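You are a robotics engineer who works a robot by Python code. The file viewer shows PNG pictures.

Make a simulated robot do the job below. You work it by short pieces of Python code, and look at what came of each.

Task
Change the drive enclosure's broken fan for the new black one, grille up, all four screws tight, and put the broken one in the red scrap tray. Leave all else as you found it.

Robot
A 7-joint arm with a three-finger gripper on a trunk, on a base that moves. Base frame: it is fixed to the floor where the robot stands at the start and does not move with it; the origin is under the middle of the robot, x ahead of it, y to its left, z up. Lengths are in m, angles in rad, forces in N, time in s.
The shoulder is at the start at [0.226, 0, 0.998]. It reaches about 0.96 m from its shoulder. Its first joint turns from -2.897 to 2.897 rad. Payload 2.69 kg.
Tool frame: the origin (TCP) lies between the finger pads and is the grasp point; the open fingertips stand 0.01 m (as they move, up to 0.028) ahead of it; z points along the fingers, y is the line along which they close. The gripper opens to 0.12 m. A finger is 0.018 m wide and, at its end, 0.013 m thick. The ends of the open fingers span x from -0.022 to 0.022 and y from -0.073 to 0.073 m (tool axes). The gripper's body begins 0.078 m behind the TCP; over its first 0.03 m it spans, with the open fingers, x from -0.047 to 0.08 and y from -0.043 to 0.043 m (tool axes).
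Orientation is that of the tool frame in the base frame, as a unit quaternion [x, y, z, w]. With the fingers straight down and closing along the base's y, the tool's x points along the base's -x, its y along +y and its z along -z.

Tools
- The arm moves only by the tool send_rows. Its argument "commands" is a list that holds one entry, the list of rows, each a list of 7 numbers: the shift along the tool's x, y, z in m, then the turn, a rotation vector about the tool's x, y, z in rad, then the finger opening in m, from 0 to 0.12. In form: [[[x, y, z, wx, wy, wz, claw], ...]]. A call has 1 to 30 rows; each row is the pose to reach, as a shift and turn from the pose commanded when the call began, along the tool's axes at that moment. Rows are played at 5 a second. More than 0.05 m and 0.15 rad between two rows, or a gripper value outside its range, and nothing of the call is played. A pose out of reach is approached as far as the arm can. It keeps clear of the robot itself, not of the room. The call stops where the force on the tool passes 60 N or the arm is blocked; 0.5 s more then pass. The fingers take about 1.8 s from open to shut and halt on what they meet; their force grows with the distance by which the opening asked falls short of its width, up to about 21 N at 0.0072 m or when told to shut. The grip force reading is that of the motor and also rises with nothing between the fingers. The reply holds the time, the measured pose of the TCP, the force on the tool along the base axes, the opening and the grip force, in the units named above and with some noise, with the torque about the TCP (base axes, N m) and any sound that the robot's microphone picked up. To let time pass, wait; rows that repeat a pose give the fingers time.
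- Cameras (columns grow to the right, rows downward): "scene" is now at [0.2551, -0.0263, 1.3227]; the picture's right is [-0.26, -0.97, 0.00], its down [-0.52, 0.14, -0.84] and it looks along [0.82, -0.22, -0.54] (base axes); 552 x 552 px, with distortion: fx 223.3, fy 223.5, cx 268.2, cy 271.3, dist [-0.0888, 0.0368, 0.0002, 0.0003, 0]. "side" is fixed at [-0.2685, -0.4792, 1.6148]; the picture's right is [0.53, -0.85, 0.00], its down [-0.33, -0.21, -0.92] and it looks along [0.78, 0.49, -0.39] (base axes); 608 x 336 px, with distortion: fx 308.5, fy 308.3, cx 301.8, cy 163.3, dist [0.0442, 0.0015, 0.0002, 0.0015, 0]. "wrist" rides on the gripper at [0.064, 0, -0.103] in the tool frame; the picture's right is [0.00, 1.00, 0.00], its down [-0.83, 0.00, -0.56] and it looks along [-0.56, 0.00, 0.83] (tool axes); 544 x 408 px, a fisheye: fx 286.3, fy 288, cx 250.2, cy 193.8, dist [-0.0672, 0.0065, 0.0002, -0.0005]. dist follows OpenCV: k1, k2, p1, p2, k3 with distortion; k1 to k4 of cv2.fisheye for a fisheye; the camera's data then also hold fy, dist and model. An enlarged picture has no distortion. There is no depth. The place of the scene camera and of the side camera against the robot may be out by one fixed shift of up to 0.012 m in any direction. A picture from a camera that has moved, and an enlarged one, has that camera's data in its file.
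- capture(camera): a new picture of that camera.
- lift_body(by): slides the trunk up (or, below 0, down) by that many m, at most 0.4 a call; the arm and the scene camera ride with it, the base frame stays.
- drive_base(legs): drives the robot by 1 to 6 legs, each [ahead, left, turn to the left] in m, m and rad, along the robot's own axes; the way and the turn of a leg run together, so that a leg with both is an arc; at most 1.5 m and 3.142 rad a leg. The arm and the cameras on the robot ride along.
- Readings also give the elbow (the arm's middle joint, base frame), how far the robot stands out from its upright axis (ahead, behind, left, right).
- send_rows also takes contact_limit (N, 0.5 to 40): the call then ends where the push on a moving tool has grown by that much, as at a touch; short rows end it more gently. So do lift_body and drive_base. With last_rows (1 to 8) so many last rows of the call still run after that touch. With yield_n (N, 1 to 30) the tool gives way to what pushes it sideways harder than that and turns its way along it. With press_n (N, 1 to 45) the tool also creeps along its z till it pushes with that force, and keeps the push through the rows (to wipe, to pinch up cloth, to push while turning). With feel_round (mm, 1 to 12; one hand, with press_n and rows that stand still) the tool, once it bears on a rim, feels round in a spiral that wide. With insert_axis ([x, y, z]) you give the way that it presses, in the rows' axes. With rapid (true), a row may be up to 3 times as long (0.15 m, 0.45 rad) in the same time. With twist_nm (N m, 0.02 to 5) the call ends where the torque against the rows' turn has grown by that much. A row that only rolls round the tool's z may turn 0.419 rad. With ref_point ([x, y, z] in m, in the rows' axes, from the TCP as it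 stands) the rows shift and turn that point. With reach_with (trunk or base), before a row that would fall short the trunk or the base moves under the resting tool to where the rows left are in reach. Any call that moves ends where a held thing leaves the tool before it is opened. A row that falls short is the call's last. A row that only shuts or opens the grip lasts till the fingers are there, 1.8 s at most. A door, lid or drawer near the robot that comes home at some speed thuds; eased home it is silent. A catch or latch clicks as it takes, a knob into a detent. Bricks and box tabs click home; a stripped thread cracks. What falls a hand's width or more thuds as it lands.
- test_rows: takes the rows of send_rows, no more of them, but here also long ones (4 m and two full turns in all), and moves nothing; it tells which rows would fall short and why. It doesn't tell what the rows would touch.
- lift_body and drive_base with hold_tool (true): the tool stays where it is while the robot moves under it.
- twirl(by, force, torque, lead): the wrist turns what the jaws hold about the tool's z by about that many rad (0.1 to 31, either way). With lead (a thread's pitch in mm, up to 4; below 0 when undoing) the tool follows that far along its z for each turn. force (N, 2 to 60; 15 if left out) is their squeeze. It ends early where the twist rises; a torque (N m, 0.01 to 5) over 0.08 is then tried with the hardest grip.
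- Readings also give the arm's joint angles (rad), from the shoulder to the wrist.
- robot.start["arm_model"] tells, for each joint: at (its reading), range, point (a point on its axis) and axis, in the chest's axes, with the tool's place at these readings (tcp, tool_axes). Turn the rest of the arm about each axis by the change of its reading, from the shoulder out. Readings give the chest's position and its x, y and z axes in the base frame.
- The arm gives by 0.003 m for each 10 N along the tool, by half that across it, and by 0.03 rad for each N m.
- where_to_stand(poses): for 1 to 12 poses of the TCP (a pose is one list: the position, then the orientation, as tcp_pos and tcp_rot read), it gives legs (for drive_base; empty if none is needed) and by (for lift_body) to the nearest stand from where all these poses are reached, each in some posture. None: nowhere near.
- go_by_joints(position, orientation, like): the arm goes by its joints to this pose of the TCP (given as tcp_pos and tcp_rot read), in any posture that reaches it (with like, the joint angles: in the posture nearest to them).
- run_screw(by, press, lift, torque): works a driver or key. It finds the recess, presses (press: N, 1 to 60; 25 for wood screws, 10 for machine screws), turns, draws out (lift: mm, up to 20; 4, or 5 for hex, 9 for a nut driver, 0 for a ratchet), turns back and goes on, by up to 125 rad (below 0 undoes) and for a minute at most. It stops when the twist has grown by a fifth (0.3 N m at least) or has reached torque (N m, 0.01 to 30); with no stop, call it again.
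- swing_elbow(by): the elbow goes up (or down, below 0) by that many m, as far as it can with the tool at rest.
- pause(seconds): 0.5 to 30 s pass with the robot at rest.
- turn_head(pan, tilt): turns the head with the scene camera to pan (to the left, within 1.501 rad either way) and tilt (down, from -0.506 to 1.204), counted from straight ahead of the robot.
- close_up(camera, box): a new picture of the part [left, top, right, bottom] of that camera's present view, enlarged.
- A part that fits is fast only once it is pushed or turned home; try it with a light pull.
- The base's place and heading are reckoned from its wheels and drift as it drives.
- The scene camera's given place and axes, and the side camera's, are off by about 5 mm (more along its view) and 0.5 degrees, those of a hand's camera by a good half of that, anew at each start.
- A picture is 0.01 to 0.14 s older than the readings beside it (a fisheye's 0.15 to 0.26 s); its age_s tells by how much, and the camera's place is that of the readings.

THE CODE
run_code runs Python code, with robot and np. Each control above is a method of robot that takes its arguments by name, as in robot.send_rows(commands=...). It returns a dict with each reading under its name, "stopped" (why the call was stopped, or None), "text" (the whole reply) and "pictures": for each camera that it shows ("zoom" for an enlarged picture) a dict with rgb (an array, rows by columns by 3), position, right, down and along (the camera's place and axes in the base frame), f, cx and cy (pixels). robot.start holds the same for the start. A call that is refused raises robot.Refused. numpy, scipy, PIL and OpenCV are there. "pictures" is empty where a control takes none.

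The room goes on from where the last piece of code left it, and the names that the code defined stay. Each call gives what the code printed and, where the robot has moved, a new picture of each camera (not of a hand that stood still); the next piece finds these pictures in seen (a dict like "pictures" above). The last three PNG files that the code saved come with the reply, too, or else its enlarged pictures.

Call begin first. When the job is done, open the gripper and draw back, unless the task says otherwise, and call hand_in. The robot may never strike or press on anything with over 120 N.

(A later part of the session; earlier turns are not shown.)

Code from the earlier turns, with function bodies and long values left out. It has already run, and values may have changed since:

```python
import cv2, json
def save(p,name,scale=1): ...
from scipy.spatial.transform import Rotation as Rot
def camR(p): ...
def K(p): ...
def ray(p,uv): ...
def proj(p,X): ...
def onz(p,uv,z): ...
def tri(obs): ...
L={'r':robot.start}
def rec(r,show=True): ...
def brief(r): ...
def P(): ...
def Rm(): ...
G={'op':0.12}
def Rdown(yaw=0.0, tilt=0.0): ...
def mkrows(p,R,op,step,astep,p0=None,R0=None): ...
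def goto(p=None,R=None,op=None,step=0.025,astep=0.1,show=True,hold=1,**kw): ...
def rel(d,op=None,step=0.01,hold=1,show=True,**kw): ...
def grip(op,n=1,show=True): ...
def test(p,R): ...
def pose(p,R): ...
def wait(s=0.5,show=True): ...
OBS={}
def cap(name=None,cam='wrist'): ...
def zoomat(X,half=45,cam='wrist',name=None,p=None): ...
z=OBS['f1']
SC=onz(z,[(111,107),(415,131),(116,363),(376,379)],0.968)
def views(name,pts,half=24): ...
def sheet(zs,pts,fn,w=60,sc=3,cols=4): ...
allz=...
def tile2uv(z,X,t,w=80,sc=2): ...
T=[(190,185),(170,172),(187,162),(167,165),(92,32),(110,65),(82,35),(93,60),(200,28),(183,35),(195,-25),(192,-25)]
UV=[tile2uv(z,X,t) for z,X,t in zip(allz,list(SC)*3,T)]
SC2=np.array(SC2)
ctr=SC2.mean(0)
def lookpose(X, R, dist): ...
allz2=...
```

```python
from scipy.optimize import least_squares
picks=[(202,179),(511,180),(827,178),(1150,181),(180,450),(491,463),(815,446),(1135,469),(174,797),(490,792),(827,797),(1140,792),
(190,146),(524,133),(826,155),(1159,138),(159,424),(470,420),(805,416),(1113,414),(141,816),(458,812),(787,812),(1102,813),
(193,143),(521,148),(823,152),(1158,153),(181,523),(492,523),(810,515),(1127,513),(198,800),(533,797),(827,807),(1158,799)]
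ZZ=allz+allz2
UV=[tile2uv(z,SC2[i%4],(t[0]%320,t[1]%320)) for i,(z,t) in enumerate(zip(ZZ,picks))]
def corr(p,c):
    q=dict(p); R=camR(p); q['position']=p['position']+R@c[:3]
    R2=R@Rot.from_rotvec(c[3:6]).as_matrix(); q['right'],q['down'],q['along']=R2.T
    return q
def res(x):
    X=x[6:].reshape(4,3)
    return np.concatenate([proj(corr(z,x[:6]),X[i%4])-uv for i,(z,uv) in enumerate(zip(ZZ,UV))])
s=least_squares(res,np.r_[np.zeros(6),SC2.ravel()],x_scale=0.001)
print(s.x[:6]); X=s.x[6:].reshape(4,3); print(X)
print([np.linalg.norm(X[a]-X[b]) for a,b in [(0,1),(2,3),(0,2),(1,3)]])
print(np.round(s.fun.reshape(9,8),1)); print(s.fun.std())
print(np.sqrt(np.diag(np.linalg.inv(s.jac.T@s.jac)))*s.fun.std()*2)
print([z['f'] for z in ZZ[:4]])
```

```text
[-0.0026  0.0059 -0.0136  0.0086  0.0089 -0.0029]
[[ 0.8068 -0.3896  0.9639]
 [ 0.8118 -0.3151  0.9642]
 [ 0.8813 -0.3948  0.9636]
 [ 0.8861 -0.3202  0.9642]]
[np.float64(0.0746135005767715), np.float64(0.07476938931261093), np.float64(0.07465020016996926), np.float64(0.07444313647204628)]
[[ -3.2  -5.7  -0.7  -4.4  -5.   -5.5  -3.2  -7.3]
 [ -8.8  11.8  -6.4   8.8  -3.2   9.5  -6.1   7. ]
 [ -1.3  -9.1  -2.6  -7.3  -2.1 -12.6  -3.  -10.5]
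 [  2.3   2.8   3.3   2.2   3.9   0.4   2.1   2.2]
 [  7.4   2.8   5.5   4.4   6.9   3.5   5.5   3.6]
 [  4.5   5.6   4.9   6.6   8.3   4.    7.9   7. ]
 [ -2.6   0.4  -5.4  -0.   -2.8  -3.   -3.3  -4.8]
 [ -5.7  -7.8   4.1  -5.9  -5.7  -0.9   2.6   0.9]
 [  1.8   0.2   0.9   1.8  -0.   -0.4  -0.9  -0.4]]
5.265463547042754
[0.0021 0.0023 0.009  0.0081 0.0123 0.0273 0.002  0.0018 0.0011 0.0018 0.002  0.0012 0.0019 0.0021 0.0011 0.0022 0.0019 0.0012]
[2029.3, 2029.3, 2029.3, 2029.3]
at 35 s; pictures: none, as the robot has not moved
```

```python
def square(q,s): 
    c,sn=np.cos(q[3]),np.sin(q[3]); R=np.array([[c,-sn,0],[sn,c,0],[0,0,1]])
    return q[:3]+np.array([[-1,-1,0],[-1,1,0],[1,-1,0],[1,1,0]])*s/2@R.T
def fit(fixs):
    def res(x):
        X=square(x[6:10],fixs or x[10]); out=[]
        for k in range(9):
            d=x[11+6*k:17+6*k]
            for i in range(4):
                out.append((proj(corr(corr(ZZ[4*k+i],x[:6]),d),X[i])-UV[4*k+i])/1.2)
            out.append(d/np.array([3e-4]*3+[2e-3]*3))
        out.append(x[:6]/np.array([.003]*3+[.006]*3)); out.append([(x[10]-0.0715)/0.01])
        return np.concatenate(out)
    s=least_squares(res,np.r_[np.zeros(6),SC2.mean(0),-0.07,0.0715,np.zeros(54)],x_scale=0.001)
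    print(s.x[:11],s.cost); print(np.sqrt(np.diag(np.linalg.inv(s.jac.T@s.jac)))[:11]); print(s.x[11:].reshape(9,6)*1000)
    return s
s=fit(None); s=fit(0.0715)
```

```text
[-0.0015  0.0031 -0.0009  0.0063  0.003  -0.0001  0.8463 -0.3551  0.9635 -0.0726  0.0701] 28.596315005742074
[0.0005 0.0005 0.0016 0.0015 0.0029 0.0037 0.0002 0.0002 0.0007 0.0044 0.0005]
[[-0.1031  0.0445 -0.2264  1.5615 -2.1515 -0.2483]
 [-0.2994  0.3571  0.4196 -2.1766 -2.3317  1.0513]
 [-0.0019 -0.3665 -0.4433  2.272   0.3224  0.2217]
 [ 0.0722  0.141  -0.2553 -1.0304  0.7273 -0.3093]
 [ 0.3576  0.1551 -0.0163 -1.4013  2.8485  0.7201]
 [ 0.3044  0.0383  0.2989 -0.4612  2.8996 -0.4819]
 [-0.2208 -0.1766  0.2969  0.9969 -1.8342  0.0065]
 [-0.0208 -0.2139 -0.0987  1.7136  0.1572 -0.679 ]
 [-0.1031  0.0524  0.0155 -0.78   -0.3014 -0.2919]]
[-0.0015  0.0039 -0.0049  0.0061  0.0029  0.0001  0.8464 -0.3551  0.9638 -0.0729  0.0715] 32.30487950770739
[0.0005 0.0005 0.0005 0.0015 0.0029 0.0037 0.0002 0.0002 0.0007 0.0044 0.01  ]
[[-0.0945  0.0389 -0.1437  1.6577 -2.1152 -0.2313]
 [-0.3014  0.3349  0.4511 -2.0257 -2.387   1.0405]
 [-0.0093 -0.3927 -0.3712  2.5367  0.2546  0.2055]
 [ 0.1108  0.1476 -0.1893 -1.0688  0.9979 -0.2078]
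 [ 0.347   0.1114 -0.0968 -0.9124  2.8182  0.7292]
 [ 0.2446  0.092   0.306  -0.7089  2.5676 -0.6305]
 [-0.2161 -0.1585  0.342   0.8122 -1.8329  0.0218]
 [-0.0228 -0.1987 -0.4544  1.204   0.1605 -0.6834]
 [-0.0731  0.0635  0.1067 -0.8199 -0.1378 -0.2292]]
at 35 s; pictures: none, as the robot has not moved
```

```python
s=fit(None); CC=s.x[:6].copy(); SCR=square(s.x[6:10],s.x[10]); print(SCR)
def cap(name=None,cam='wrist'):
    p=robot.capture(camera=cam)['pictures'][cam]
    if cam=='wrist': p=corr(p,CC)
    if name: OBS[name]=p
    return p
def zoombox(b,cam='wrist',name=None):
    z=robot.close_up(camera=cam,box=[int(v) for v in b])['pictures']['zoom']
    if cam=='wrist': z=corr(z,CC)
    if name: OBS[name]=z
    return z
def zoomat(X,half=45,cam='wrist',name=None,p=None):
    p=p or cap(cam=cam)
    u=proj(p,X); H,W=p['rgb'].shape[:2]
    return zoombox([max(0,u[0]-half),max(0,u[1]-half),min(W,u[0]+half),min(H,u[1]+half)],cam,name)
goto([0.82,-0.33,1.07],Rdown(0,0.2),show=False)
goto([0.86,-0.06,1.0],Rdown(0,0.35)); wait(0.5,False)
z=zoomat([0.865,-0.055,0.88],135,name='d1'); save(z,'a.png',2)
goto([0.78,-0.06,0.97],Rdown(0,-0.15)); wait(0.5,False)
z=zoomat([0.865,-0.055,0.88],135,name='d2'); save(z,'b.png',2)
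```

```text
[-0.0015  0.0031 -0.0009  0.0063  0.003  -0.0001  0.8463 -0.3551  0.9635 -0.0726  0.0701] 28.596315005742074
[0.0005 0.0005 0.0016 0.0015 0.0029 0.0037 0.0002 0.0002 0.0007 0.0044 0.0005]
[[-0.1031  0.0445 -0.2264  1.5615 -2.1515 -0.2483]
 [-0.2994  0.3571  0.4196 -2.1766 -2.3317  1.0513]
 [-0.0019 -0.3665 -0.4433  2.272   0.3224  0.2217]
 [ 0.0722  0.141  -0.2553 -1.0304  0.7273 -0.3093]
 [ 0.3576  0.1551 -0.0163 -1.4013  2.8485  0.7201]
 [ 0.3044  0.0383  0.2989 -0.4612  2.8996 -0.4819]
 [-0.2208 -0.1766  0.2969  0.9969 -1.8342  0.0065]
 [-0.0208 -0.2139 -0.0987  1.7136  0.1572 -0.679 ]
 [-0.1031  0.0524  0.0155 -0.78   -0.3014 -0.2919]]
[[ 0.8088 -0.3876  0.9635]
 [ 0.8139 -0.3176  0.9635]
 [ 0.8787 -0.3927  0.9635]
 [ 0.8838 -0.3227  0.9635]]
t 40.6 pos [0.8605, -0.0605, 0.9987] rot [-0.001, 0.985, -0.002, -0.173] F [0.1, -0.5, -0.3] M [-0.02, 0.01, -0.01] op 0.1198 g 0.1 stop None joints allow a turn about the tool's z of: [0.175, -5.76]
t 42.6 pos [0.78, -0.0583, 0.9711] rot [0.001, 0.997, 0.0, 0.075] F [0.0, 0.1, -0.9] M [0.02, 0.01, 0.01] op 0.1198 g 0.1 stop None joints allow a turn about the tool's z of: [0.524, -0.698]
at 43 s; pictures: scene, wrist, side, a.png, b.png
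```

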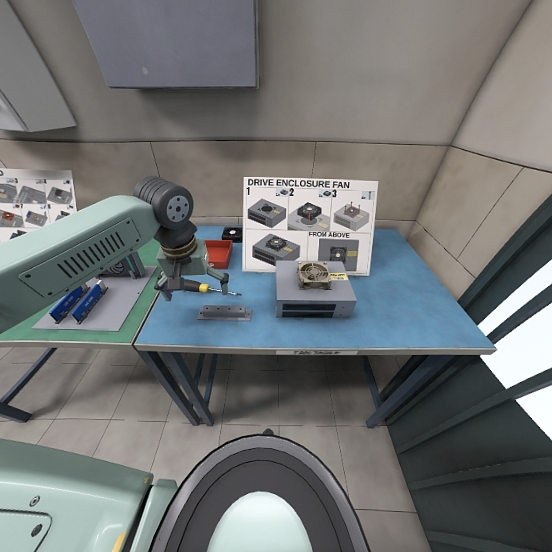

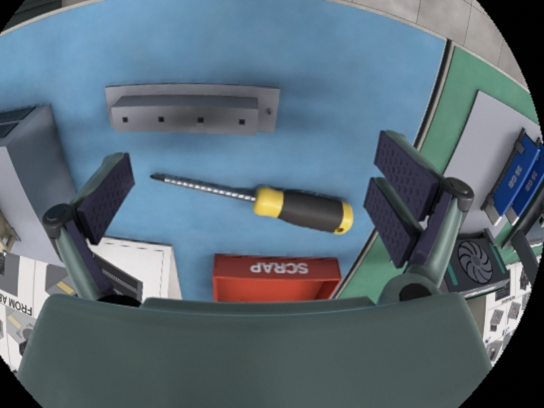

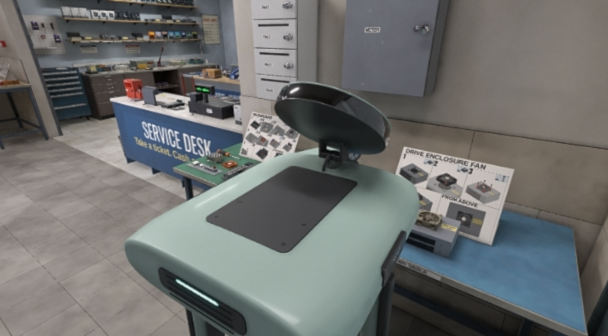

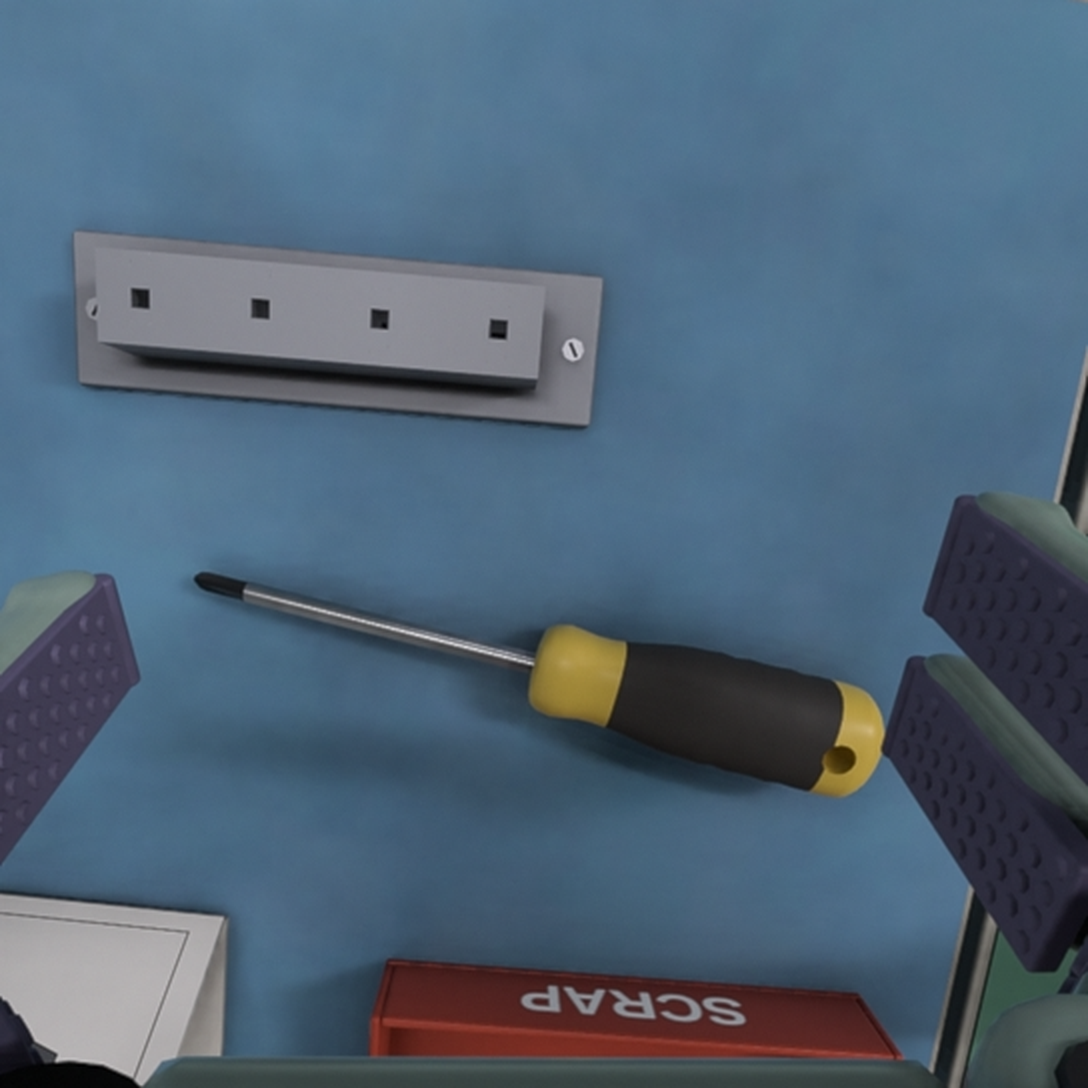

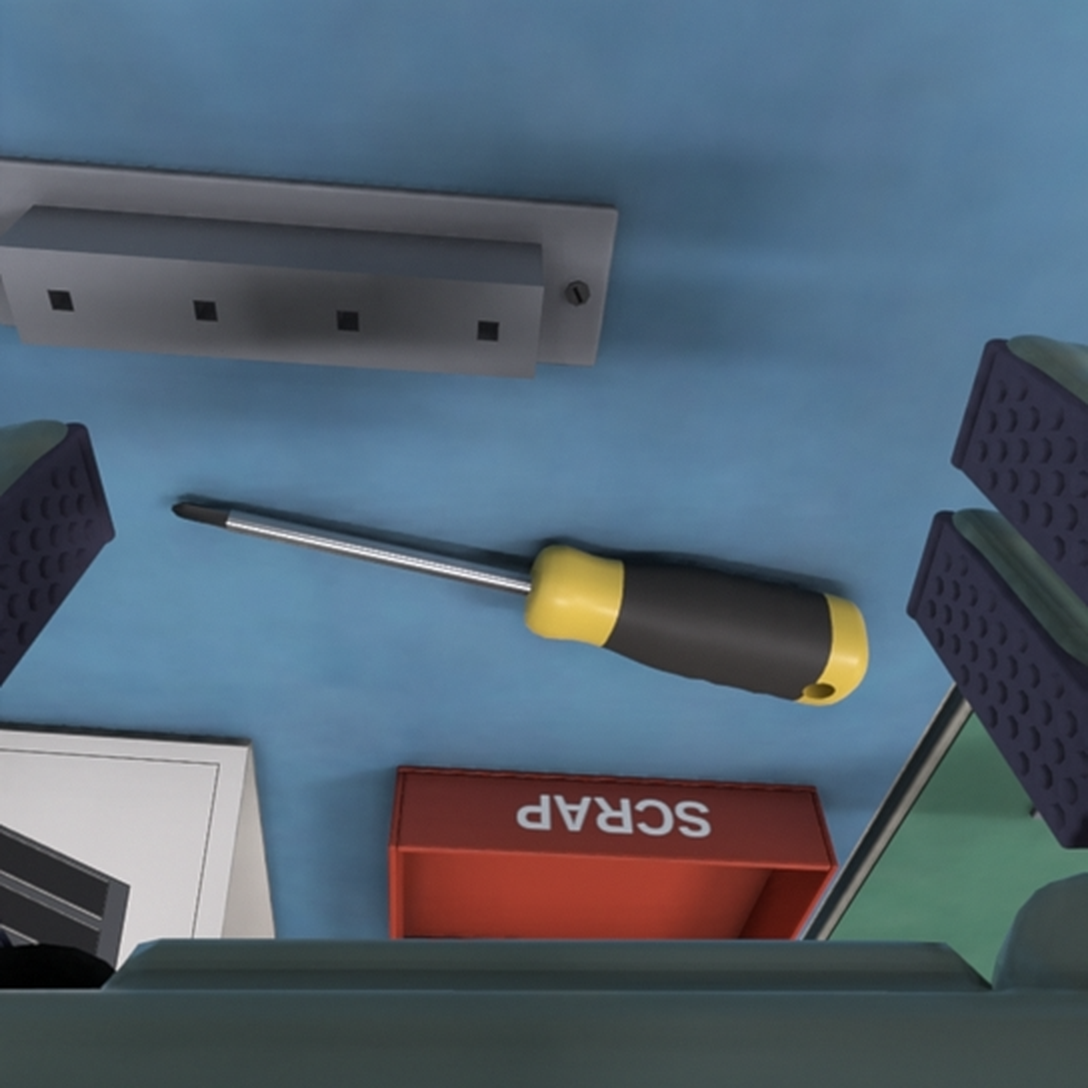

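```python
a,b=OBS['d1'],OBS['d2']
def t2(u,v,a=a,b=b,s=2):
    X,e=tri([(a,(np.array(u)+.5)/s-.5),(b,(np.array(v)+.5)/s-.5)]); print(X,e); return X
print('holes'); HOLES=np.array([t2(u,v) for u,v in [((140,298),(61,300)),((260,309),(205,311)),((380,319),(348,321)),((498,329),(488,331))]])
print('plate'); t2((603,277),(619,209)); t2((589,425),(596,364))
print('tip'); tip0=t2((195,579),(172,508))
print('shaft root'); root0=t2((533,662),(529,584))
print('end'); end0=t2((881,752),(866,660))
print('hole'); t2((840,760),(818,690))
print('tray'); t2((389,961),(398,768)); t2((858,995),(816,788)); t2((371,1020),(389,846))
print('sign'); t2((228,915),(250,742))
print(np.linalg.norm(tip0-root0),np.linalg.norm(end0-root0),(root0-tip0)/np.linalg.norm(tip0-root0),(end0-root0)/np.linalg.norm(end0-root0))
print('handle dia',np.linalg.norm(onz(a,(780/2,666/2),0.885)-onz(a,(752/2,778/2),0.885)),np.linalg.norm(onz(a,(573/2,626/2),0.882)-onz(a,(550/2,717/2),0.882)))
```

```text
holes
[ 0.7896 -0.153   0.8885] [array([-1.9, -0.5]), array([ 2.3, -0.1])]
[ 0.7918 -0.1241  0.8884] [array([-2.1, -0.4]), array([ 2.5, -0. ])]
[ 0.7939 -0.0948  0.8883] [array([-2.2, -0.3]), array([ 2.6, -0. ])]
[ 0.7961 -0.0657  0.8882] [array([-2.1, -0.1]), array([2.5, 0. ])]
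plate
[ 0.779  -0.0379  0.8656] [array([-1.8,  0. ]), array([2.2, 0. ])]
[ 0.8167 -0.0405  0.8652] [array([-1.6, -0. ]), array([1.8, 0. ])]
tip
[ 0.8596 -0.1526  0.8681] [array([-2.1, -0.3]), array([ 2.2, -0.2])]
shaft root
[ 0.8823 -0.0556  0.8733] [array([-1.8, -0.1]), array([1.8, 0. ])]
end
[0.9068 0.0446 0.8793] [array([-1.7, -0. ]), array([1.6, 0.3])]
hole
[0.9053 0.0273 0.8925] [array([-2.7, -0. ]), array([2.5, 0.4])]
tray
[ 0.9829 -0.1012  0.8636] [array([-2.1, -0. ]), array([ 1.9, -0.1])]
[0.9947 0.0531 0.8634] [array([-1.4, -0.1]), array([1.2, 0.2])]
[ 0.9841 -0.1019  0.8947] [array([-1.6,  0. ]), array([ 1.3, -0.1])]
sign
[ 0.9662 -0.1517  0.8649] [array([-2., -0.]), array([ 1.8, -0.3])]
0.09972530528767506 0.10340180467038085 [0.2272 0.9724 0.0525] [0.2377 0.9696 0.0582]
handle dia 0.0326628747197464 0.026420884448559244
at 43 s; pictures: none, as the robot has not moved
```

```python
s=fit(0.0715); CC=s.x[:6].copy(); SCR=square(s.x[6:10],0.0715); print(SCR)
goto([0.74,0.0,0.95],Rdown(np.pi/2),op=0.032); grip(0.032,3); wait(0.5,False)
p=cap('e1'); save(p,'a.png',2)
r=goto([0.74,0.0,0.90],Rdown(np.pi/2))
r=goto([0.74,0.0,0.88],Rdown(np.pi/2),step=0.0015,contact_limit=2.5)
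r=wait(0.5)
rel([0,0,0.06])
th=-0.073
for y,x in [(0.03,0.67),(-0.6,0.625)]:
    test([x,y,0.879],Rdown(np.pi+th,np.pi/2))
    print(robot.where_to_stand(poses=[pose([x,y,0.879],Rdown(np.pi+th,np.pi/2))])['text'])
```

```text
[-0.0015  0.0039 -0.0049  0.0061  0.0029  0.0001  0.8464 -0.3551  0.9638 -0.0729  0.0715] 32.30487950770739
[0.0005 0.0005 0.0005 0.0015 0.0029 0.0037 0.0002 0.0002 0.0007 0.0044 0.01  ]
[[-0.0945  0.0389 -0.1437  1.6577 -2.1152 -0.2313]
 [-0.3014  0.3349  0.4511 -2.0257 -2.387   1.0405]
 [-0.0093 -0.3927 -0.3712  2.5367  0.2546  0.2055]
 [ 0.1108  0.1476 -0.1893 -1.0688  0.9979 -0.2078]
 [ 0.347   0.1114 -0.0968 -0.9124  2.8182  0.7292]
 [ 0.2446  0.092   0.306  -0.7089  2.5676 -0.6305]
 [-0.2161 -0.1585  0.342   0.8122 -1.8329  0.0218]
 [-0.0228 -0.1987 -0.4544  1.204   0.1605 -0.6834]
 [-0.0731  0.0635  0.1067 -0.8199 -0.1378 -0.2292]]
[[ 0.8082 -0.3882  0.9638]
 [ 0.8134 -0.3169  0.9638]
 [ 0.8795 -0.3934  0.9638]
 [ 0.8847 -0.3221  0.9638]]
t 46.9 pos [0.7374, -0.0, 0.9501] rot [-0.707, 0.707, 0.0, -0.002] F [-0.8, -0.3, -0.9] M [0.01, -0.02, 0.02] op 0.0321 g 0.0 stop None joints allow a turn about the tool's z of: [1.92, -0.349]
t 47.6 pos [0.7375, -0.0, 0.9501] rot [-0.705, 0.709, 0.0, -0.002] F [0.0, -0.9, -0.3] M [0.02, 0.01, 0.0] op 0.0321 g 0.0 stop None mean force: [0.08, 0.28, -0.44] | joints allow a turn about the tool's z of: [1.92, -0.349]
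t 49.2 pos [0.7418, -0.0012, 0.899] rot [0.709, -0.705, 0.002, 0.0] F [-0.8, -0.5, -0.1] M [0.0, 0.01, 0.02] op 0.0321 g 0.0 stop None joints allow a turn about the tool's z of: [1.92, -0.873]
t 51.5 pos [0.7409, 0.0006, 0.8874] rot [0.709, -0.705, -0.003, -0.001] F [1.5, -0.3, 0.7] M [-0.01, 0.0, 0.0] op 0.0321 g 0.1 stop stopped in row 9: the force on the tool changed by as much as was asked; the commanded pose now lies on the row's line, as far along as the tool got joints allow a turn about the tool's z of: [1.92, -1.047] | stopped in row 9: the force on the tool changed by as much as was asked; the commanded pose now lies on the row's line, as far along as the tool got
t 52.0 pos [0.741, 0.0006, 0.8874] rot [0.709, -0.705, -0.004, 0.0] F [0.1, -0.8, 0.4] M [0.0, 0.0, 0.0] op 0.0321 g 0.0 stop None mean force: [-0.37, 0.12, 0.37]
t 53.9 pos [0.74, 0.0007, 0.9489] rot [0.709, -0.705, -0.004, 0.0] F [0.2, 0.3, 0.0] M [0.02, 0.02, 0.03] op 0.0321 g 0.0 stop None joints allow a turn about the tool's z of: [1.92, -0.349]
would fall short: row 8 (row 8: the arm would meet the robot's body; short by 0.005 m and 0.105 rad; the last pose is in reach with the trunk moved by -0.25 m; with reach_with the robot looks for a place from which the rows are in reach)
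legs: [[0.075, 0.0, 0.0]]
by: 0.0
would fall short: row 5, 6, 7, 8, 9, 10, 11, 12, 13, 14 (row 5: joint 4 at its end (1 is at the shoulder); short by 0.041 m and 0.122 rad; another posture of the arm reaches the last pose; with reach_with the robot looks for a place from which the rows are in reach)
legs: []
by: 0.0
at 54 s; pictures: scene, wrist, side, a.png
```

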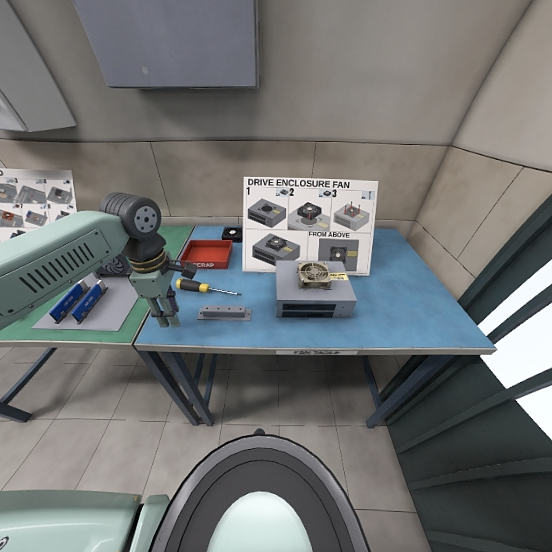

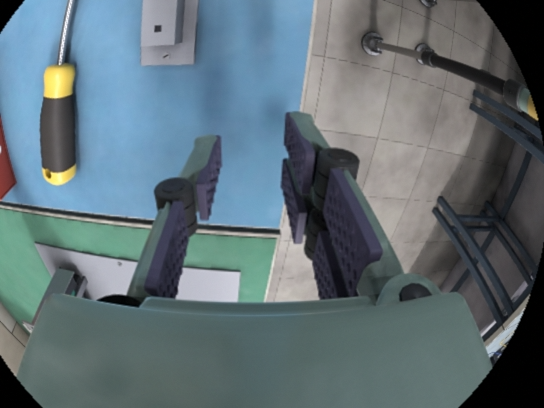

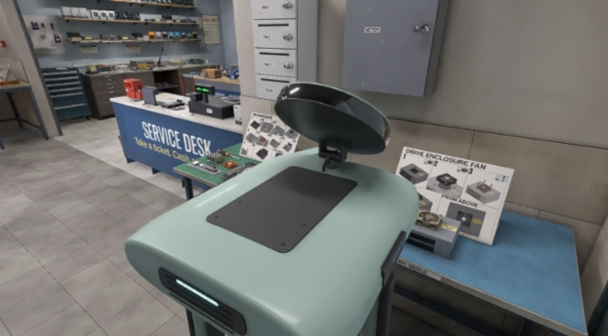

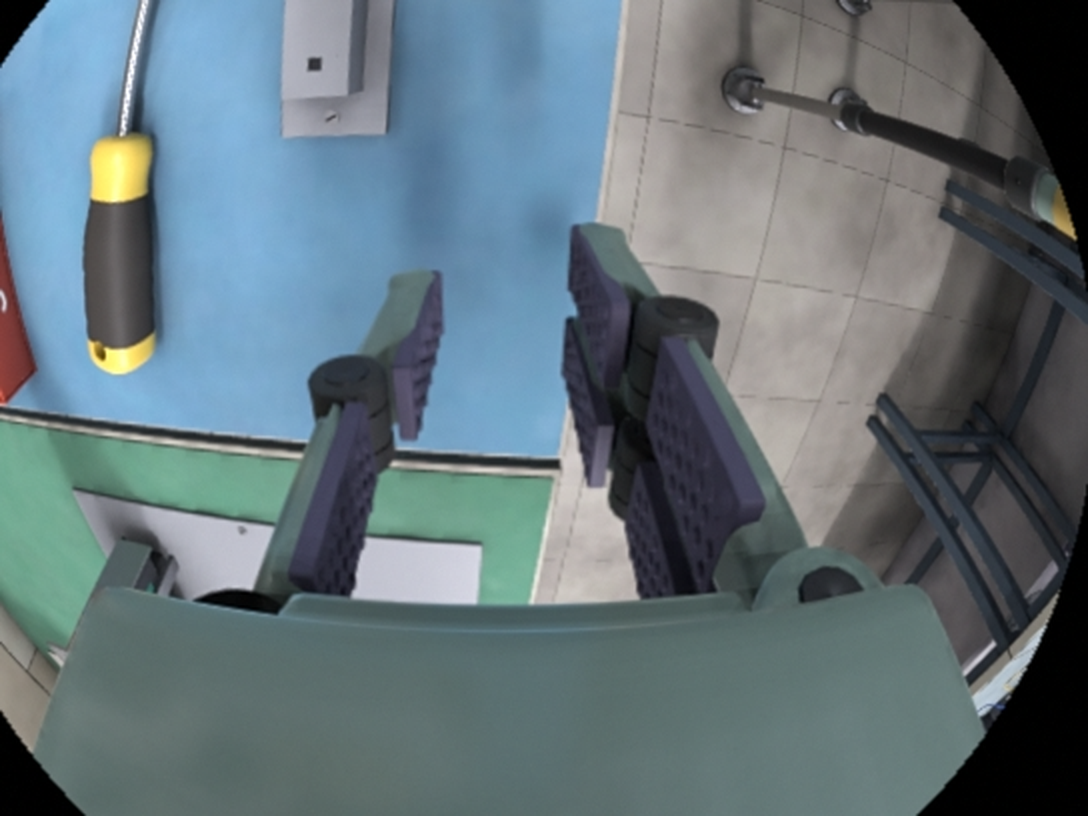

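```python
def brief(r):
    extra=[l for l in r['text'].split('\n') if not any(l.startswith(k) for k in ['time','tcp_','force:','moment:','opening','grasp_force','joint angles','elbow:','trunk travel','robot x','stands out','chest','head pan'])]
    print('t',r['time'],'pos',r['tcp_pos'],'rot',r['tcp_rot'],'F',r['force'],'M',r['moment'],'op',r['opening'],'g',r['grasp_force'],'elb',r['elbow'],'q',r['joint angles'],' | '.join(extra))
from scipy.spatial.transform import Slerp
def pathrows(wps,step=0.05,astep=0.15,op=None):
    p0,R0=P(),Rm(); rows=[]; pa,Ra=p0,R0; prev=np.zeros(3); marks=[]
    for pb,Rb in wps:
        pb=np.array(pb,float); w=Rot.from_matrix(Ra.T@Rb).as_rotvec()
        n=int(max(1,np.ceil(np.linalg.norm(pb-pa)/step),np.ceil(np.linalg.norm(w)/astep)))
        for i in range(1,n+1):
            p=pa+(pb-pa)*i/n; R=Ra@Rot.from_rotvec(w*i/n).as_matrix()
            rv=Rot.from_matrix(R0.T@R).as_rotvec(); a=np.linalg.norm(rv)
            if a>1e-6:
                alt=rv*(1-2*np.pi/a)
                if np.linalg.norm(alt-prev)<np.linalg.norm(rv-prev): rv=alt
            prev=rv; rows.append(list(map(float,np.r_[R0.T@(p-p0),rv,G['op'] if op is None else op])))
        pa,Ra=pb,Rb; marks.append(len(rows))
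    return rows,marks
def testpath(wps,step=0.08,astep=0.25):
    rows,marks=pathrows(wps,step,astep)
    print(marks,robot.test_rows(commands=[rows])['text'])
p=OBS['e1']; print('edge',onz(p,[(623/2,5/2),(601/2,200/2),(562/2,440/2)],0.860))
brief(L['r'])
for y in [0.05,-0.0]:
  for yaw,tilt in [(np.pi+th,np.pi/2),(th,-np.pi/2)]:
    print(y,yaw)
    testpath([([0.76,y,1.0],Rdown(yaw)),([0.72,y,1.0],Rdown(yaw,tilt)),([0.62,y,0.95],Rdown(yaw,tilt)),([0.62,y,0.878],Rdown(yaw,tilt)),([0.67,y,0.878],Rdown(yaw,tilt))])
```

```text
edge [[ 0.6987 -0.0871  0.86  ]
 [ 0.704  -0.0126  0.86  ]
 [ 0.7125  0.0961  0.86  ]]
t 53.9 pos [0.74, 0.0007, 0.9489] rot [0.709, -0.705, -0.004, 0.0] F [0.2, 0.3, 0.0] M [0.02, 0.02, 0.03] op 0.0321 g 0.0 elb [0.4085, 0.1386, 1.1599] q [-1.599, 1.911, 1.354, 2.035, 1.173, 1.609, 1.082] joints allow a turn about the tool's z of: [1.92, -0.349]
0.05 3.068592653589793
[6, 13, 15, 16, 17] would fall short: row 11 (row 11: the arm would meet the robot's body; short by 0.004 m and 0.175 rad; the last pose is in reach with the trunk moved by -0.15 m; with reach_with the robot looks for a place from which the rows are in reach)
0.05 -0.073
[7, 14, 16, 17, 18] would fall short: row 13, 14, 15, 16, 17, 18 (row 13: the arm would meet the robot's body; short by 0.007 m and 0.279 rad; another posture of the arm reaches the last pose; with reach_with the robot looks for a place from which the rows are in reach)
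-0.0 3.068592653589793
[6, 13, 15, 16, 17] would fall short: row 12, 13, 14, 15, 16, 17 (row 12: joint 4 at its end (1 is at the shoulder); short by 0.008 m and 0.262 rad; the last pose is in reach with the trunk moved by -0.35 m; with reach_with the robot looks for a place from which the rows are in reach)
-0.0 -0.073
[7, 14, 16, 17, 18] would fall short: row 12, 13, 14, 15, 16, 17, 18 (row 12: joint 4 at its end (1 is at the shoulder); short by 0.002 m and 0.052 rad; another posture of the arm reaches the last pose; with reach_with the robot looks for a place from which the rows are in reach)
at 54 s; pictures: scene, wrist, side
```

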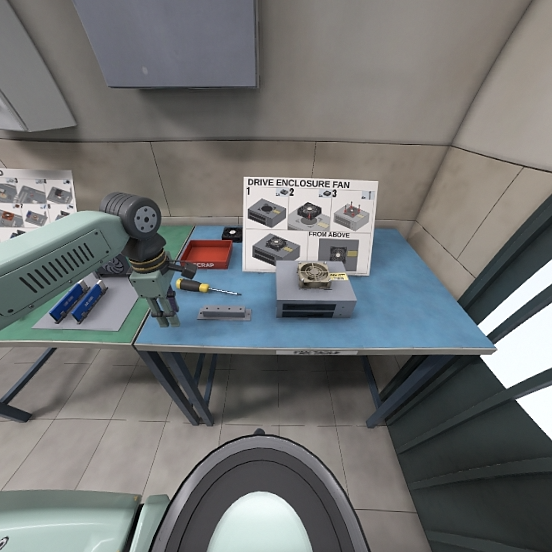

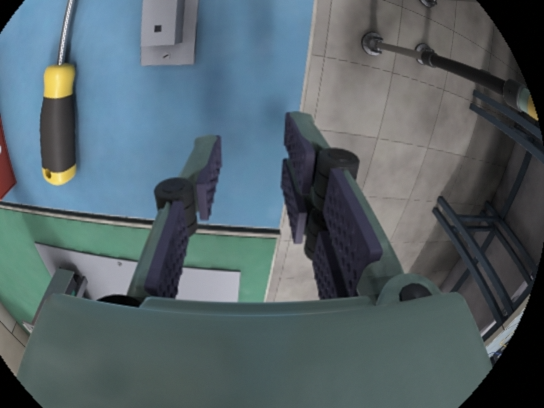

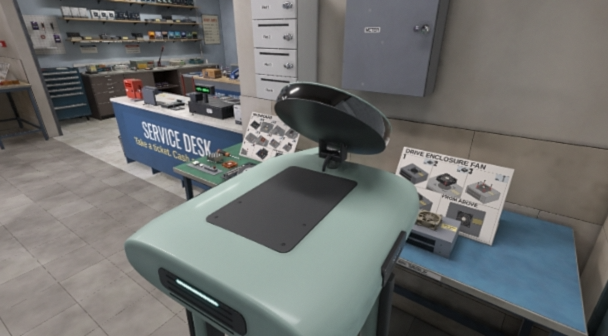

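```python
def settle(p,R,tol=0.0004,atol=0.004,n=4,show=True,gain=0.8):
    for i in range(n):
        e=np.array(p)-P(); w=Rot.from_matrix(Rm().T@R).as_rotvec()
        if np.linalg.norm(e)<tol and np.linalg.norm(w)<atol: break
        row=list(map(float,np.r_[Rm().T@e*gain,w*gain,G['op']]))
        rec(robot.send_rows(commands=[[row,row]]),False)
    if show: print('settled err mm',(np.array(p)-P())*1000,'rad',Rot.from_matrix(Rm().T@R).as_rotvec(),'n',i)
def mark(p,pts,fn,sc=2,col=(255,0,0)):
    im=cv2.resize(p['rgb'],None,fx=sc,fy=sc,interpolation=cv2.INTER_CUBIC)
    for u in proj(p,pts).reshape(-1,2):
        c=tuple(int(round(v)) for v in (u+.5)*sc-.5); cv2.drawMarker(im,c,col,cv2.MARKER_CROSS,12,1)
    save(im,fn)
D_orig=dict(tip=tip0.copy(),end=end0.copy())
ax=(tip0-end0); ax[2]=0; ax/=np.linalg.norm(ax)
yawp=np.arctan2(ax[1],ax[0])+np.pi; print(yawp)
gp=end0+ax*0.042
goto([gp[0],gp[1],0.95],Rdown(yawp),op=0.065); settle([gp[0],gp[1],0.95],Rdown(yawp)); wait(0.5,False)
p=cap('p1'); mark(p,[tip0,root0,end0,gp],'a.png')
```

```text
1.335732092071292
t 56.0 pos [0.8983, 0.0031, 0.9513] rot [-0.616, 0.787, -0.003, -0.003] F [-0.9, -0.3, 0.0] M [0.01, 0.04, 0.0] op 0.0653 g 0.0 elb [0.5543, 0.1005, 1.1413] q [-1.161, 1.871, 1.489, 1.494, 1.271, 1.67, 1.449] joints allow a turn about the tool's z of: [1.571, -4.538]
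settled err mm [-2.1422 -1.3213 -0.8   ] rad [ 0.0084 -0.001  -0.0087] n 3
at 59 s; pictures: scene, wrist, side, a.png
```

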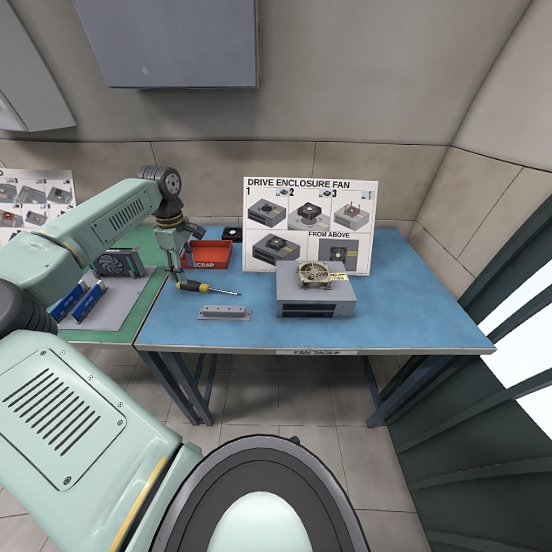

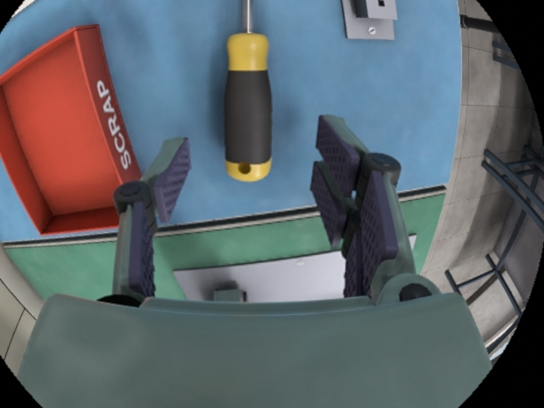

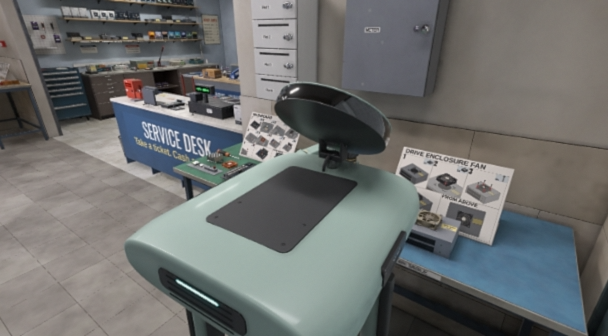

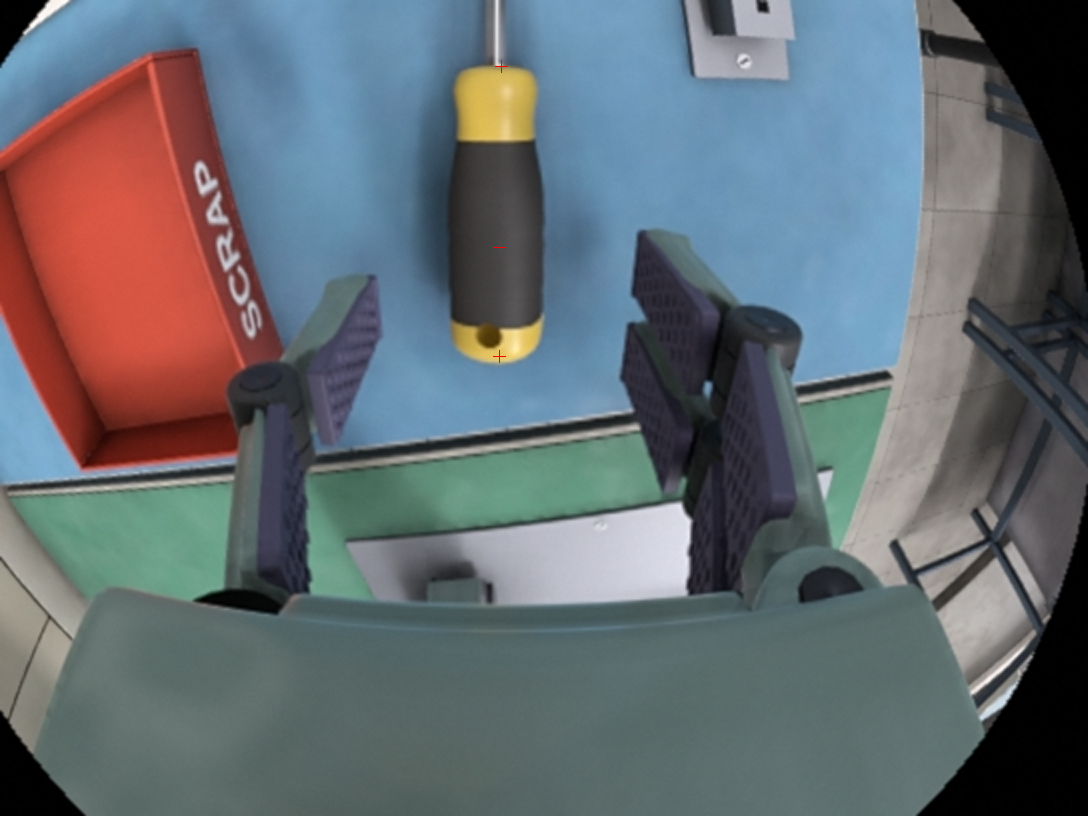

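```python
Rt=Rdown(yawp); pt=np.array([gp[0],gp[1],0.95])
def err(): return np.r_[(P()-pt)*1000,Rot.from_matrix(Rm()@Rt.T).as_rotvec()*1000]
def stepw(d,n=2,w=(0,0,0)):
    row=list(map(float,np.r_[Rm().T@np.array(d),Rm().T@np.array(w),G['op']]))
    return rec(robot.send_rows(commands=[[row]*n]),False)
print(err())
for i in range(3): wait(0.5,False); print('wait',err())
for i in range(3): stepw([0,0,0]); print('zero',err())
for i in range(6): stepw([-0.0007,0,0]); print('-x',err(),L['r']['joint angles'])
for i in range(6): stepw([0.0007,0,0]); print('+x',err(),L['r']['joint angles'])
```

```text
[ 2.0422  1.1213  0.8     2.5668  9.671  -7.5027]
wait [ 2.1422  1.1213  0.8     2.5668  9.671  -7.5027]
wait [ 2.1422  1.1213  0.8     2.5668  9.671  -7.5027]
wait [ 2.1422  1.1213  0.8     2.5668  9.671  -7.5027]
zero [ 2.1422  1.1213  0.8     2.5668  9.671  -7.5027]
zero [ 2.1422  1.1213  0.8     2.5668  9.671  -7.5027]
zero [ 2.1422  1.1213  0.8     2.5668  9.671  -7.5027]
-x [ 1.2422  1.1213 -1.      2.5668  9.671  -7.5027] [-1.154, 1.871, 1.497, 1.489, 1.276, 1.674, 1.449]
-x [-0.0578  1.5213 -0.2     2.5668  9.671  -7.5027] [-1.157, 1.873, 1.496, 1.492, 1.274, 1.674, 1.449]
-x [ 0.0422  1.6213 -0.2     2.5668  9.671  -7.5027] [-1.157, 1.873, 1.496, 1.492, 1.274, 1.674, 1.449]
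-x [-1.7578  1.2213  0.9     2.5668  9.671  -7.5027] [-1.161, 1.873, 1.494, 1.497, 1.274, 1.674, 1.447]
-x [-2.1578  1.4213  0.4     2.5668  9.671  -7.5027] [-1.162, 1.871, 1.494, 1.497, 1.274, 1.674, 1.447]
-x [-2.2578  0.6213 -0.9     2.5668  9.671  -7.5027] [-1.164, 1.873, 1.494, 1.503, 1.274, 1.674, 1.445]
+x [-2.2578  0.5213 -0.9     2.5668  9.671  -7.5027] [-1.164, 1.873, 1.494, 1.503, 1.274, 1.674, 1.445]
+x [-0.7578  2.6213 -1.      0.9948  8.425  -8.7352] [-1.162, 1.871, 1.496, 1.496, 1.274, 1.674, 1.45]
+x [ 0.2422  1.5213  1.1     2.5652  9.665  -5.9278] [-1.159, 1.873, 1.494, 1.491, 1.274, 1.676, 1.45]
+x [ 0.1422  1.5213  1.1     2.5652  9.665  -5.9278] [-1.159, 1.873, 1.494, 1.491, 1.274, 1.676, 1.45]
+x [-0.3578  0.6213 -0.6     2.5652  9.665  -5.9278] [-1.155, 1.871, 1.497, 1.491, 1.276, 1.674, 1.449]
+x [ 0.8422  0.7213 -0.3     2.5652  9.665  -5.9278] [-1.152, 1.871, 1.497, 1.485, 1.276, 1.674, 1.45]
at 68 s; pictures: scene, wrist, side
```

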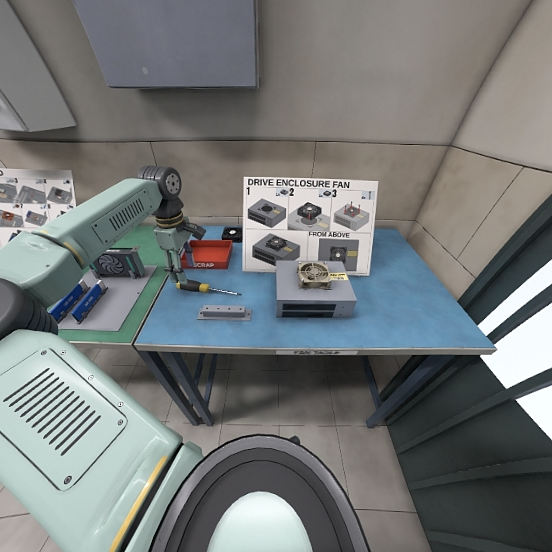

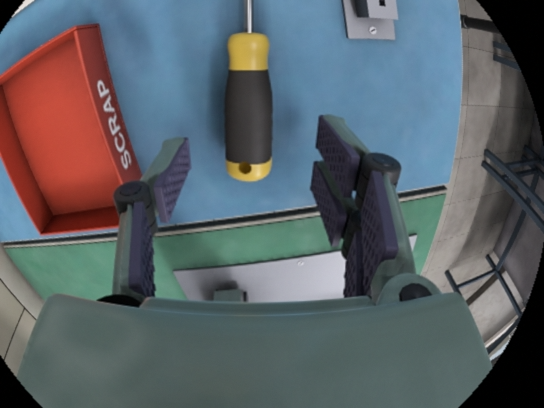

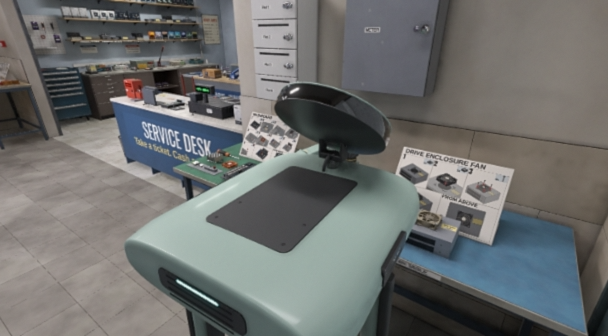

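```python
def gray(z): return cv2.cvtColor(z['rgb'],cv2.COLOR_RGB2GRAY).astype(np.float32)
box=[215,10,285,80]
z0=zoombox(box); g0=gray(z0)[100:440,100:440]; Xr=root0.copy()
def track():
    z=zoombox(box); m=cv2.matchTemplate(gray(z),g0,cv2.TM_CCOEFF_NORMED); _,_,_,l=cv2.minMaxLoc(m)
    u=proj(z0,Xr)+np.array(l)-100
    return (Xr-onz(z0,u,Xr[2]))[:2]*1000, (onz(z,u,Xr[2])-Xr)[:2]*1000
e0=err(); c=0
for d in [0.0005]*4+[-0.0005]*8+[0.0005]*4:
    stepw([d,0,0]); wait(0.5,False); c+=d*1000
    t,m=track(); print('cmd %.1f'%c,'seen',np.round(t,2),'meas',np.round((err()-e0),1),'landmark err',np.round(m,1))
```

```text
cmd 0.5 seen [ 0.08 -0.12] meas [-0.1 -0.2  0.   0.   0.   0. ] landmark err [-0.1 -0.1]
cmd 1.0 seen [ 1.13 -0.11] meas [ 1.5 -0.7  0.6  0.   0.   0. ] landmark err [ 0.4 -1.3]
cmd 1.5 seen [ 1.13 -0.11] meas [ 1.5 -0.7  0.6  0.   0.   0. ] landmark err [ 0.5 -1.3]
cmd 2.0 seen [ 2.16 -0.18] meas [ 2.8 -0.4  0.1  0.   0.   0. ] landmark err [ 1.7 -1.2]
cmd 1.5 seen [ 2.16 -0.18] meas [ 2.8 -0.4  0.1  0.   0.   0. ] landmark err [ 1.7 -1.2]
cmd 1.0 seen [ 1.13 -0.11] meas [ 1.2  0.2 -0.8  0.   0.   0. ] landmark err [ 0.9 -0.6]
cmd 0.5 seen [ 0.1  -0.04] meas [ 0.7  0.3 -0.7  0.   0.   0. ] landmark err [ 0.5 -0. ]
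cmd 0.0 seen [ 0.1  -0.04] meas [ 0.7  0.3 -0.7  0.   0.   0. ] landmark err [ 0.5 -0. ]
cmd -0.5 seen [-0.93  0.03] meas [-1.2  0.5 -0.5  0.   0.   0. ] landmark err [ 1.3 -0.6]
cmd -1.0 seen [-1.86  0.07] meas [-1.3  0.3 -0.4  0.   0.   0. ] landmark err [ 0.5 -0.3]
cmd -1.5 seen [-1.86  0.07] meas [-1.3  0.3 -0.4  0.   0.   0. ] landmark err [ 0.5 -0.3]
cmd -2.0 seen [-2.89  0.14] meas [-3.9  0.7  0.   0.   0.   0. ] landmark err [ 0.1 -0.2]
cmd -1.5 seen [-2.84  1.18] meas [-3.6  0.5 -0.1  0.   0.   0. ] landmark err [0.6 0.2]
cmd -1.0 seen [-0.89  1.07] meas [-1.3  2.  -0.7  0.   0.   0. ] landmark err [0.8 0.3]
cmd -0.5 seen [-0.45  1.57] meas [-0.9  2.5 -0.9  0.   0.   0. ] landmark err [0.8 0.3]
cmd 0.0 seen [0.57 1.5 ] meas [ 1.8  1.7 -0.1  0.   0.   0. ] landmark err [ 0.9 -0.2]
at 84 s; pictures: scene, wrist, side, 184_zoom.png, 187_zoom.png, 190_zoom.png
```

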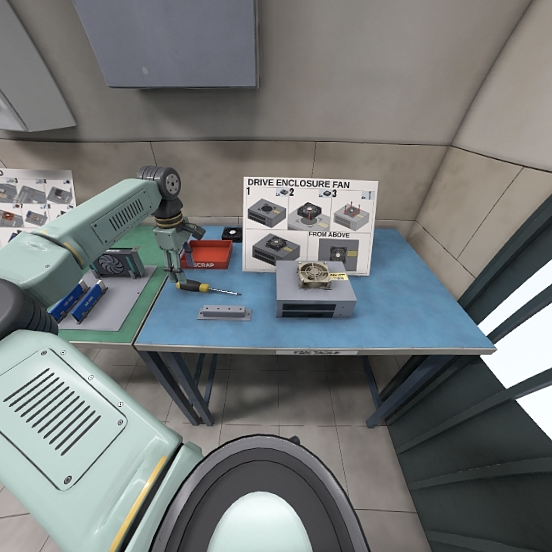

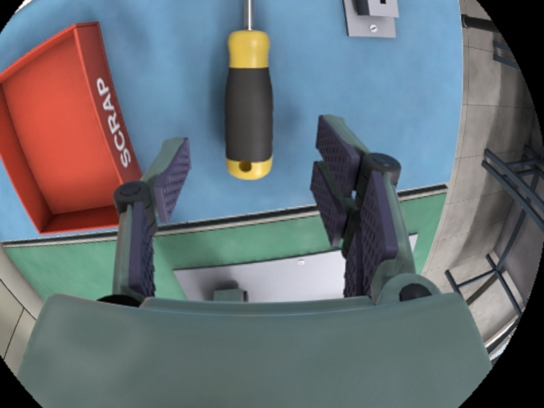

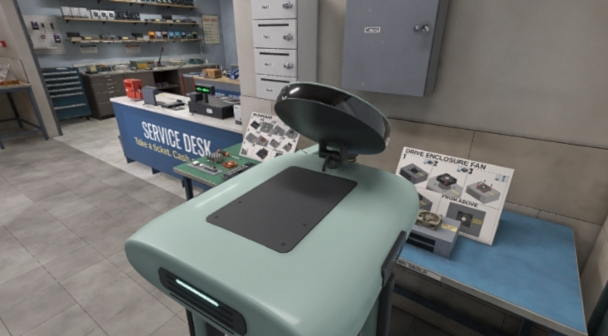

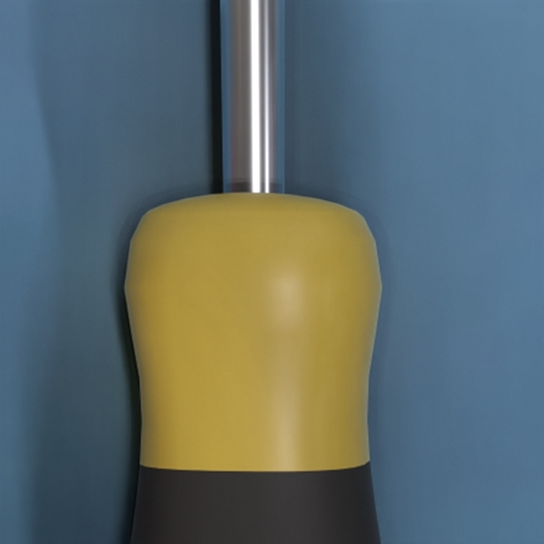

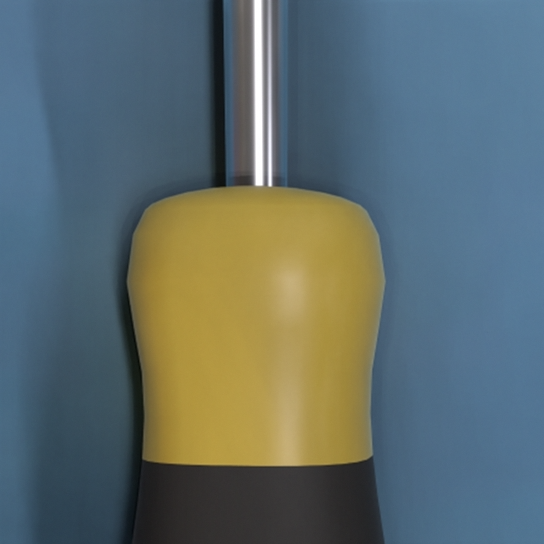

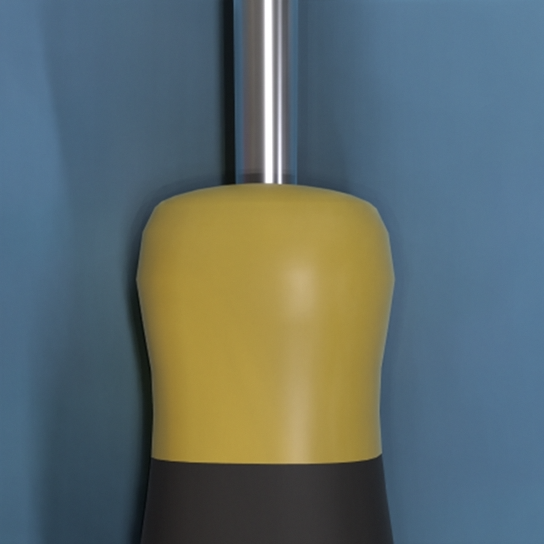

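```python
C={'p':P(),'R':Rm()}
def sync(k=1.):
    C['p']=C['p']+k*(P()-C['p']); C['R']=C['R']@Rot.from_rotvec(k*Rot.from_matrix(C['R'].T@Rm()).as_rotvec()).as_matrix()
def play(rows,show=True,blend=0.25,**kw):
    r=rec(robot.send_rows(commands=[rows],**kw),False)
    if r['stopped'] or any(k in kw for k in ['press_n','yield_n']): sync()
    else:
        C['p']=C['p']+C['R']@np.array(rows[-1][:3]); C['R']=C['R']@Rot.from_rotvec(rows[-1][3:6]).as_matrix()
        dev=np.linalg.norm(P()-C['p']); adev=np.linalg.norm(Rot.from_matrix(C['R'].T@Rm()).as_rotvec())
        if dev>0.005 or adev>0.03: print('DEVIATION',P()-C['p'],adev); show=True
        elif np.linalg.norm(r['force'])<2: sync(blend)
    if show or r['stopped'] or 'sound' in r['text'] or 'heard' in r['text']: brief(r)
    return r
def goto(p=None,R=None,op=None,step=0.025,astep=0.1,show=True,hold=1,**kw):
    p=C['p'].copy() if p is None else np.array(p,float); R=C['R'].copy() if R is None else R
    if op is not None: G['op']=op
    for it in range(6):
        rows=mkrows(p,R,G['op'],step,astep,C['p'],C['R'])
        last=len(rows)+hold<=30
        rows=rows+[rows[-1]]*hold if last else rows[:28]
        r=play(rows,show=show and last,**kw)
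        if last or r['stopped']: break
    return r
def rel(d,op=None,step=0.01,**kw): return goto(C['p']+np.array(d,float),None,op,step=step,**kw)
def grip(op,n=2,show=True):
    G['op']=op
    return play([[0,0,0,0,0,0,op]]*n,show,blend=0)
def drive(legs,**kw):
    r=rec(robot.drive_base(legs=legs,**kw)); sync(); print(r['robot x, y, heading']); return r
def lift(by,**kw):
    r=rec(robot.lift_body(by=by,**kw)); sync(); print(r['trunk travel left (down, up)']); return r
def zoombox(b,cam='wrist',name=None):
    z=robot.close_up(camera=cam,box=[int(v) for v in b])['pictures']['zoom']
    if cam=='wrist': z=corr(z,CC)
    if name: OBS[name]=z
    return z
goto([gp[0],gp[1],0.915],Rt,op=0.055,show=False)
goto([gp[0],gp[1],0.892],Rt,step=0.004,contact_limit=4)
r=grip(0.0,3)
save(cap(),'a.png',2)
```

```text
t 86.6 pos [0.897, 0.0022, 0.8925] rot [-0.62, 0.784, 0.002, 0.0] F [-0.2, -0.5, 0.3] M [0.02, -0.01, -0.04] op 0.055 g 0.1 elb [0.5498, 0.1082, 1.1143] q [-1.171, 1.801, 1.557, 1.56, 1.342, 1.588, 1.408] joints allow a turn about the tool's z of: [1.571, -4.538]
t 88.0 pos [0.8975, 0.0028, 0.8927] rot [-0.62, 0.784, -0.004, 0.002] F [-0.4, -0.6, 0.3] M [-0.03, -0.05, 0.04] op 0.0342 g 21.2 elb [0.5483, 0.11, 1.1116] q [-1.178, 1.798, 1.552, 1.564, 1.34, 1.583, 1.412] mean force: [0.32, -0.07, 0.31] | joints allow a turn about the tool's z of: [1.571, -4.538]
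at 88 s; pictures: scene, wrist, side, a.png
```

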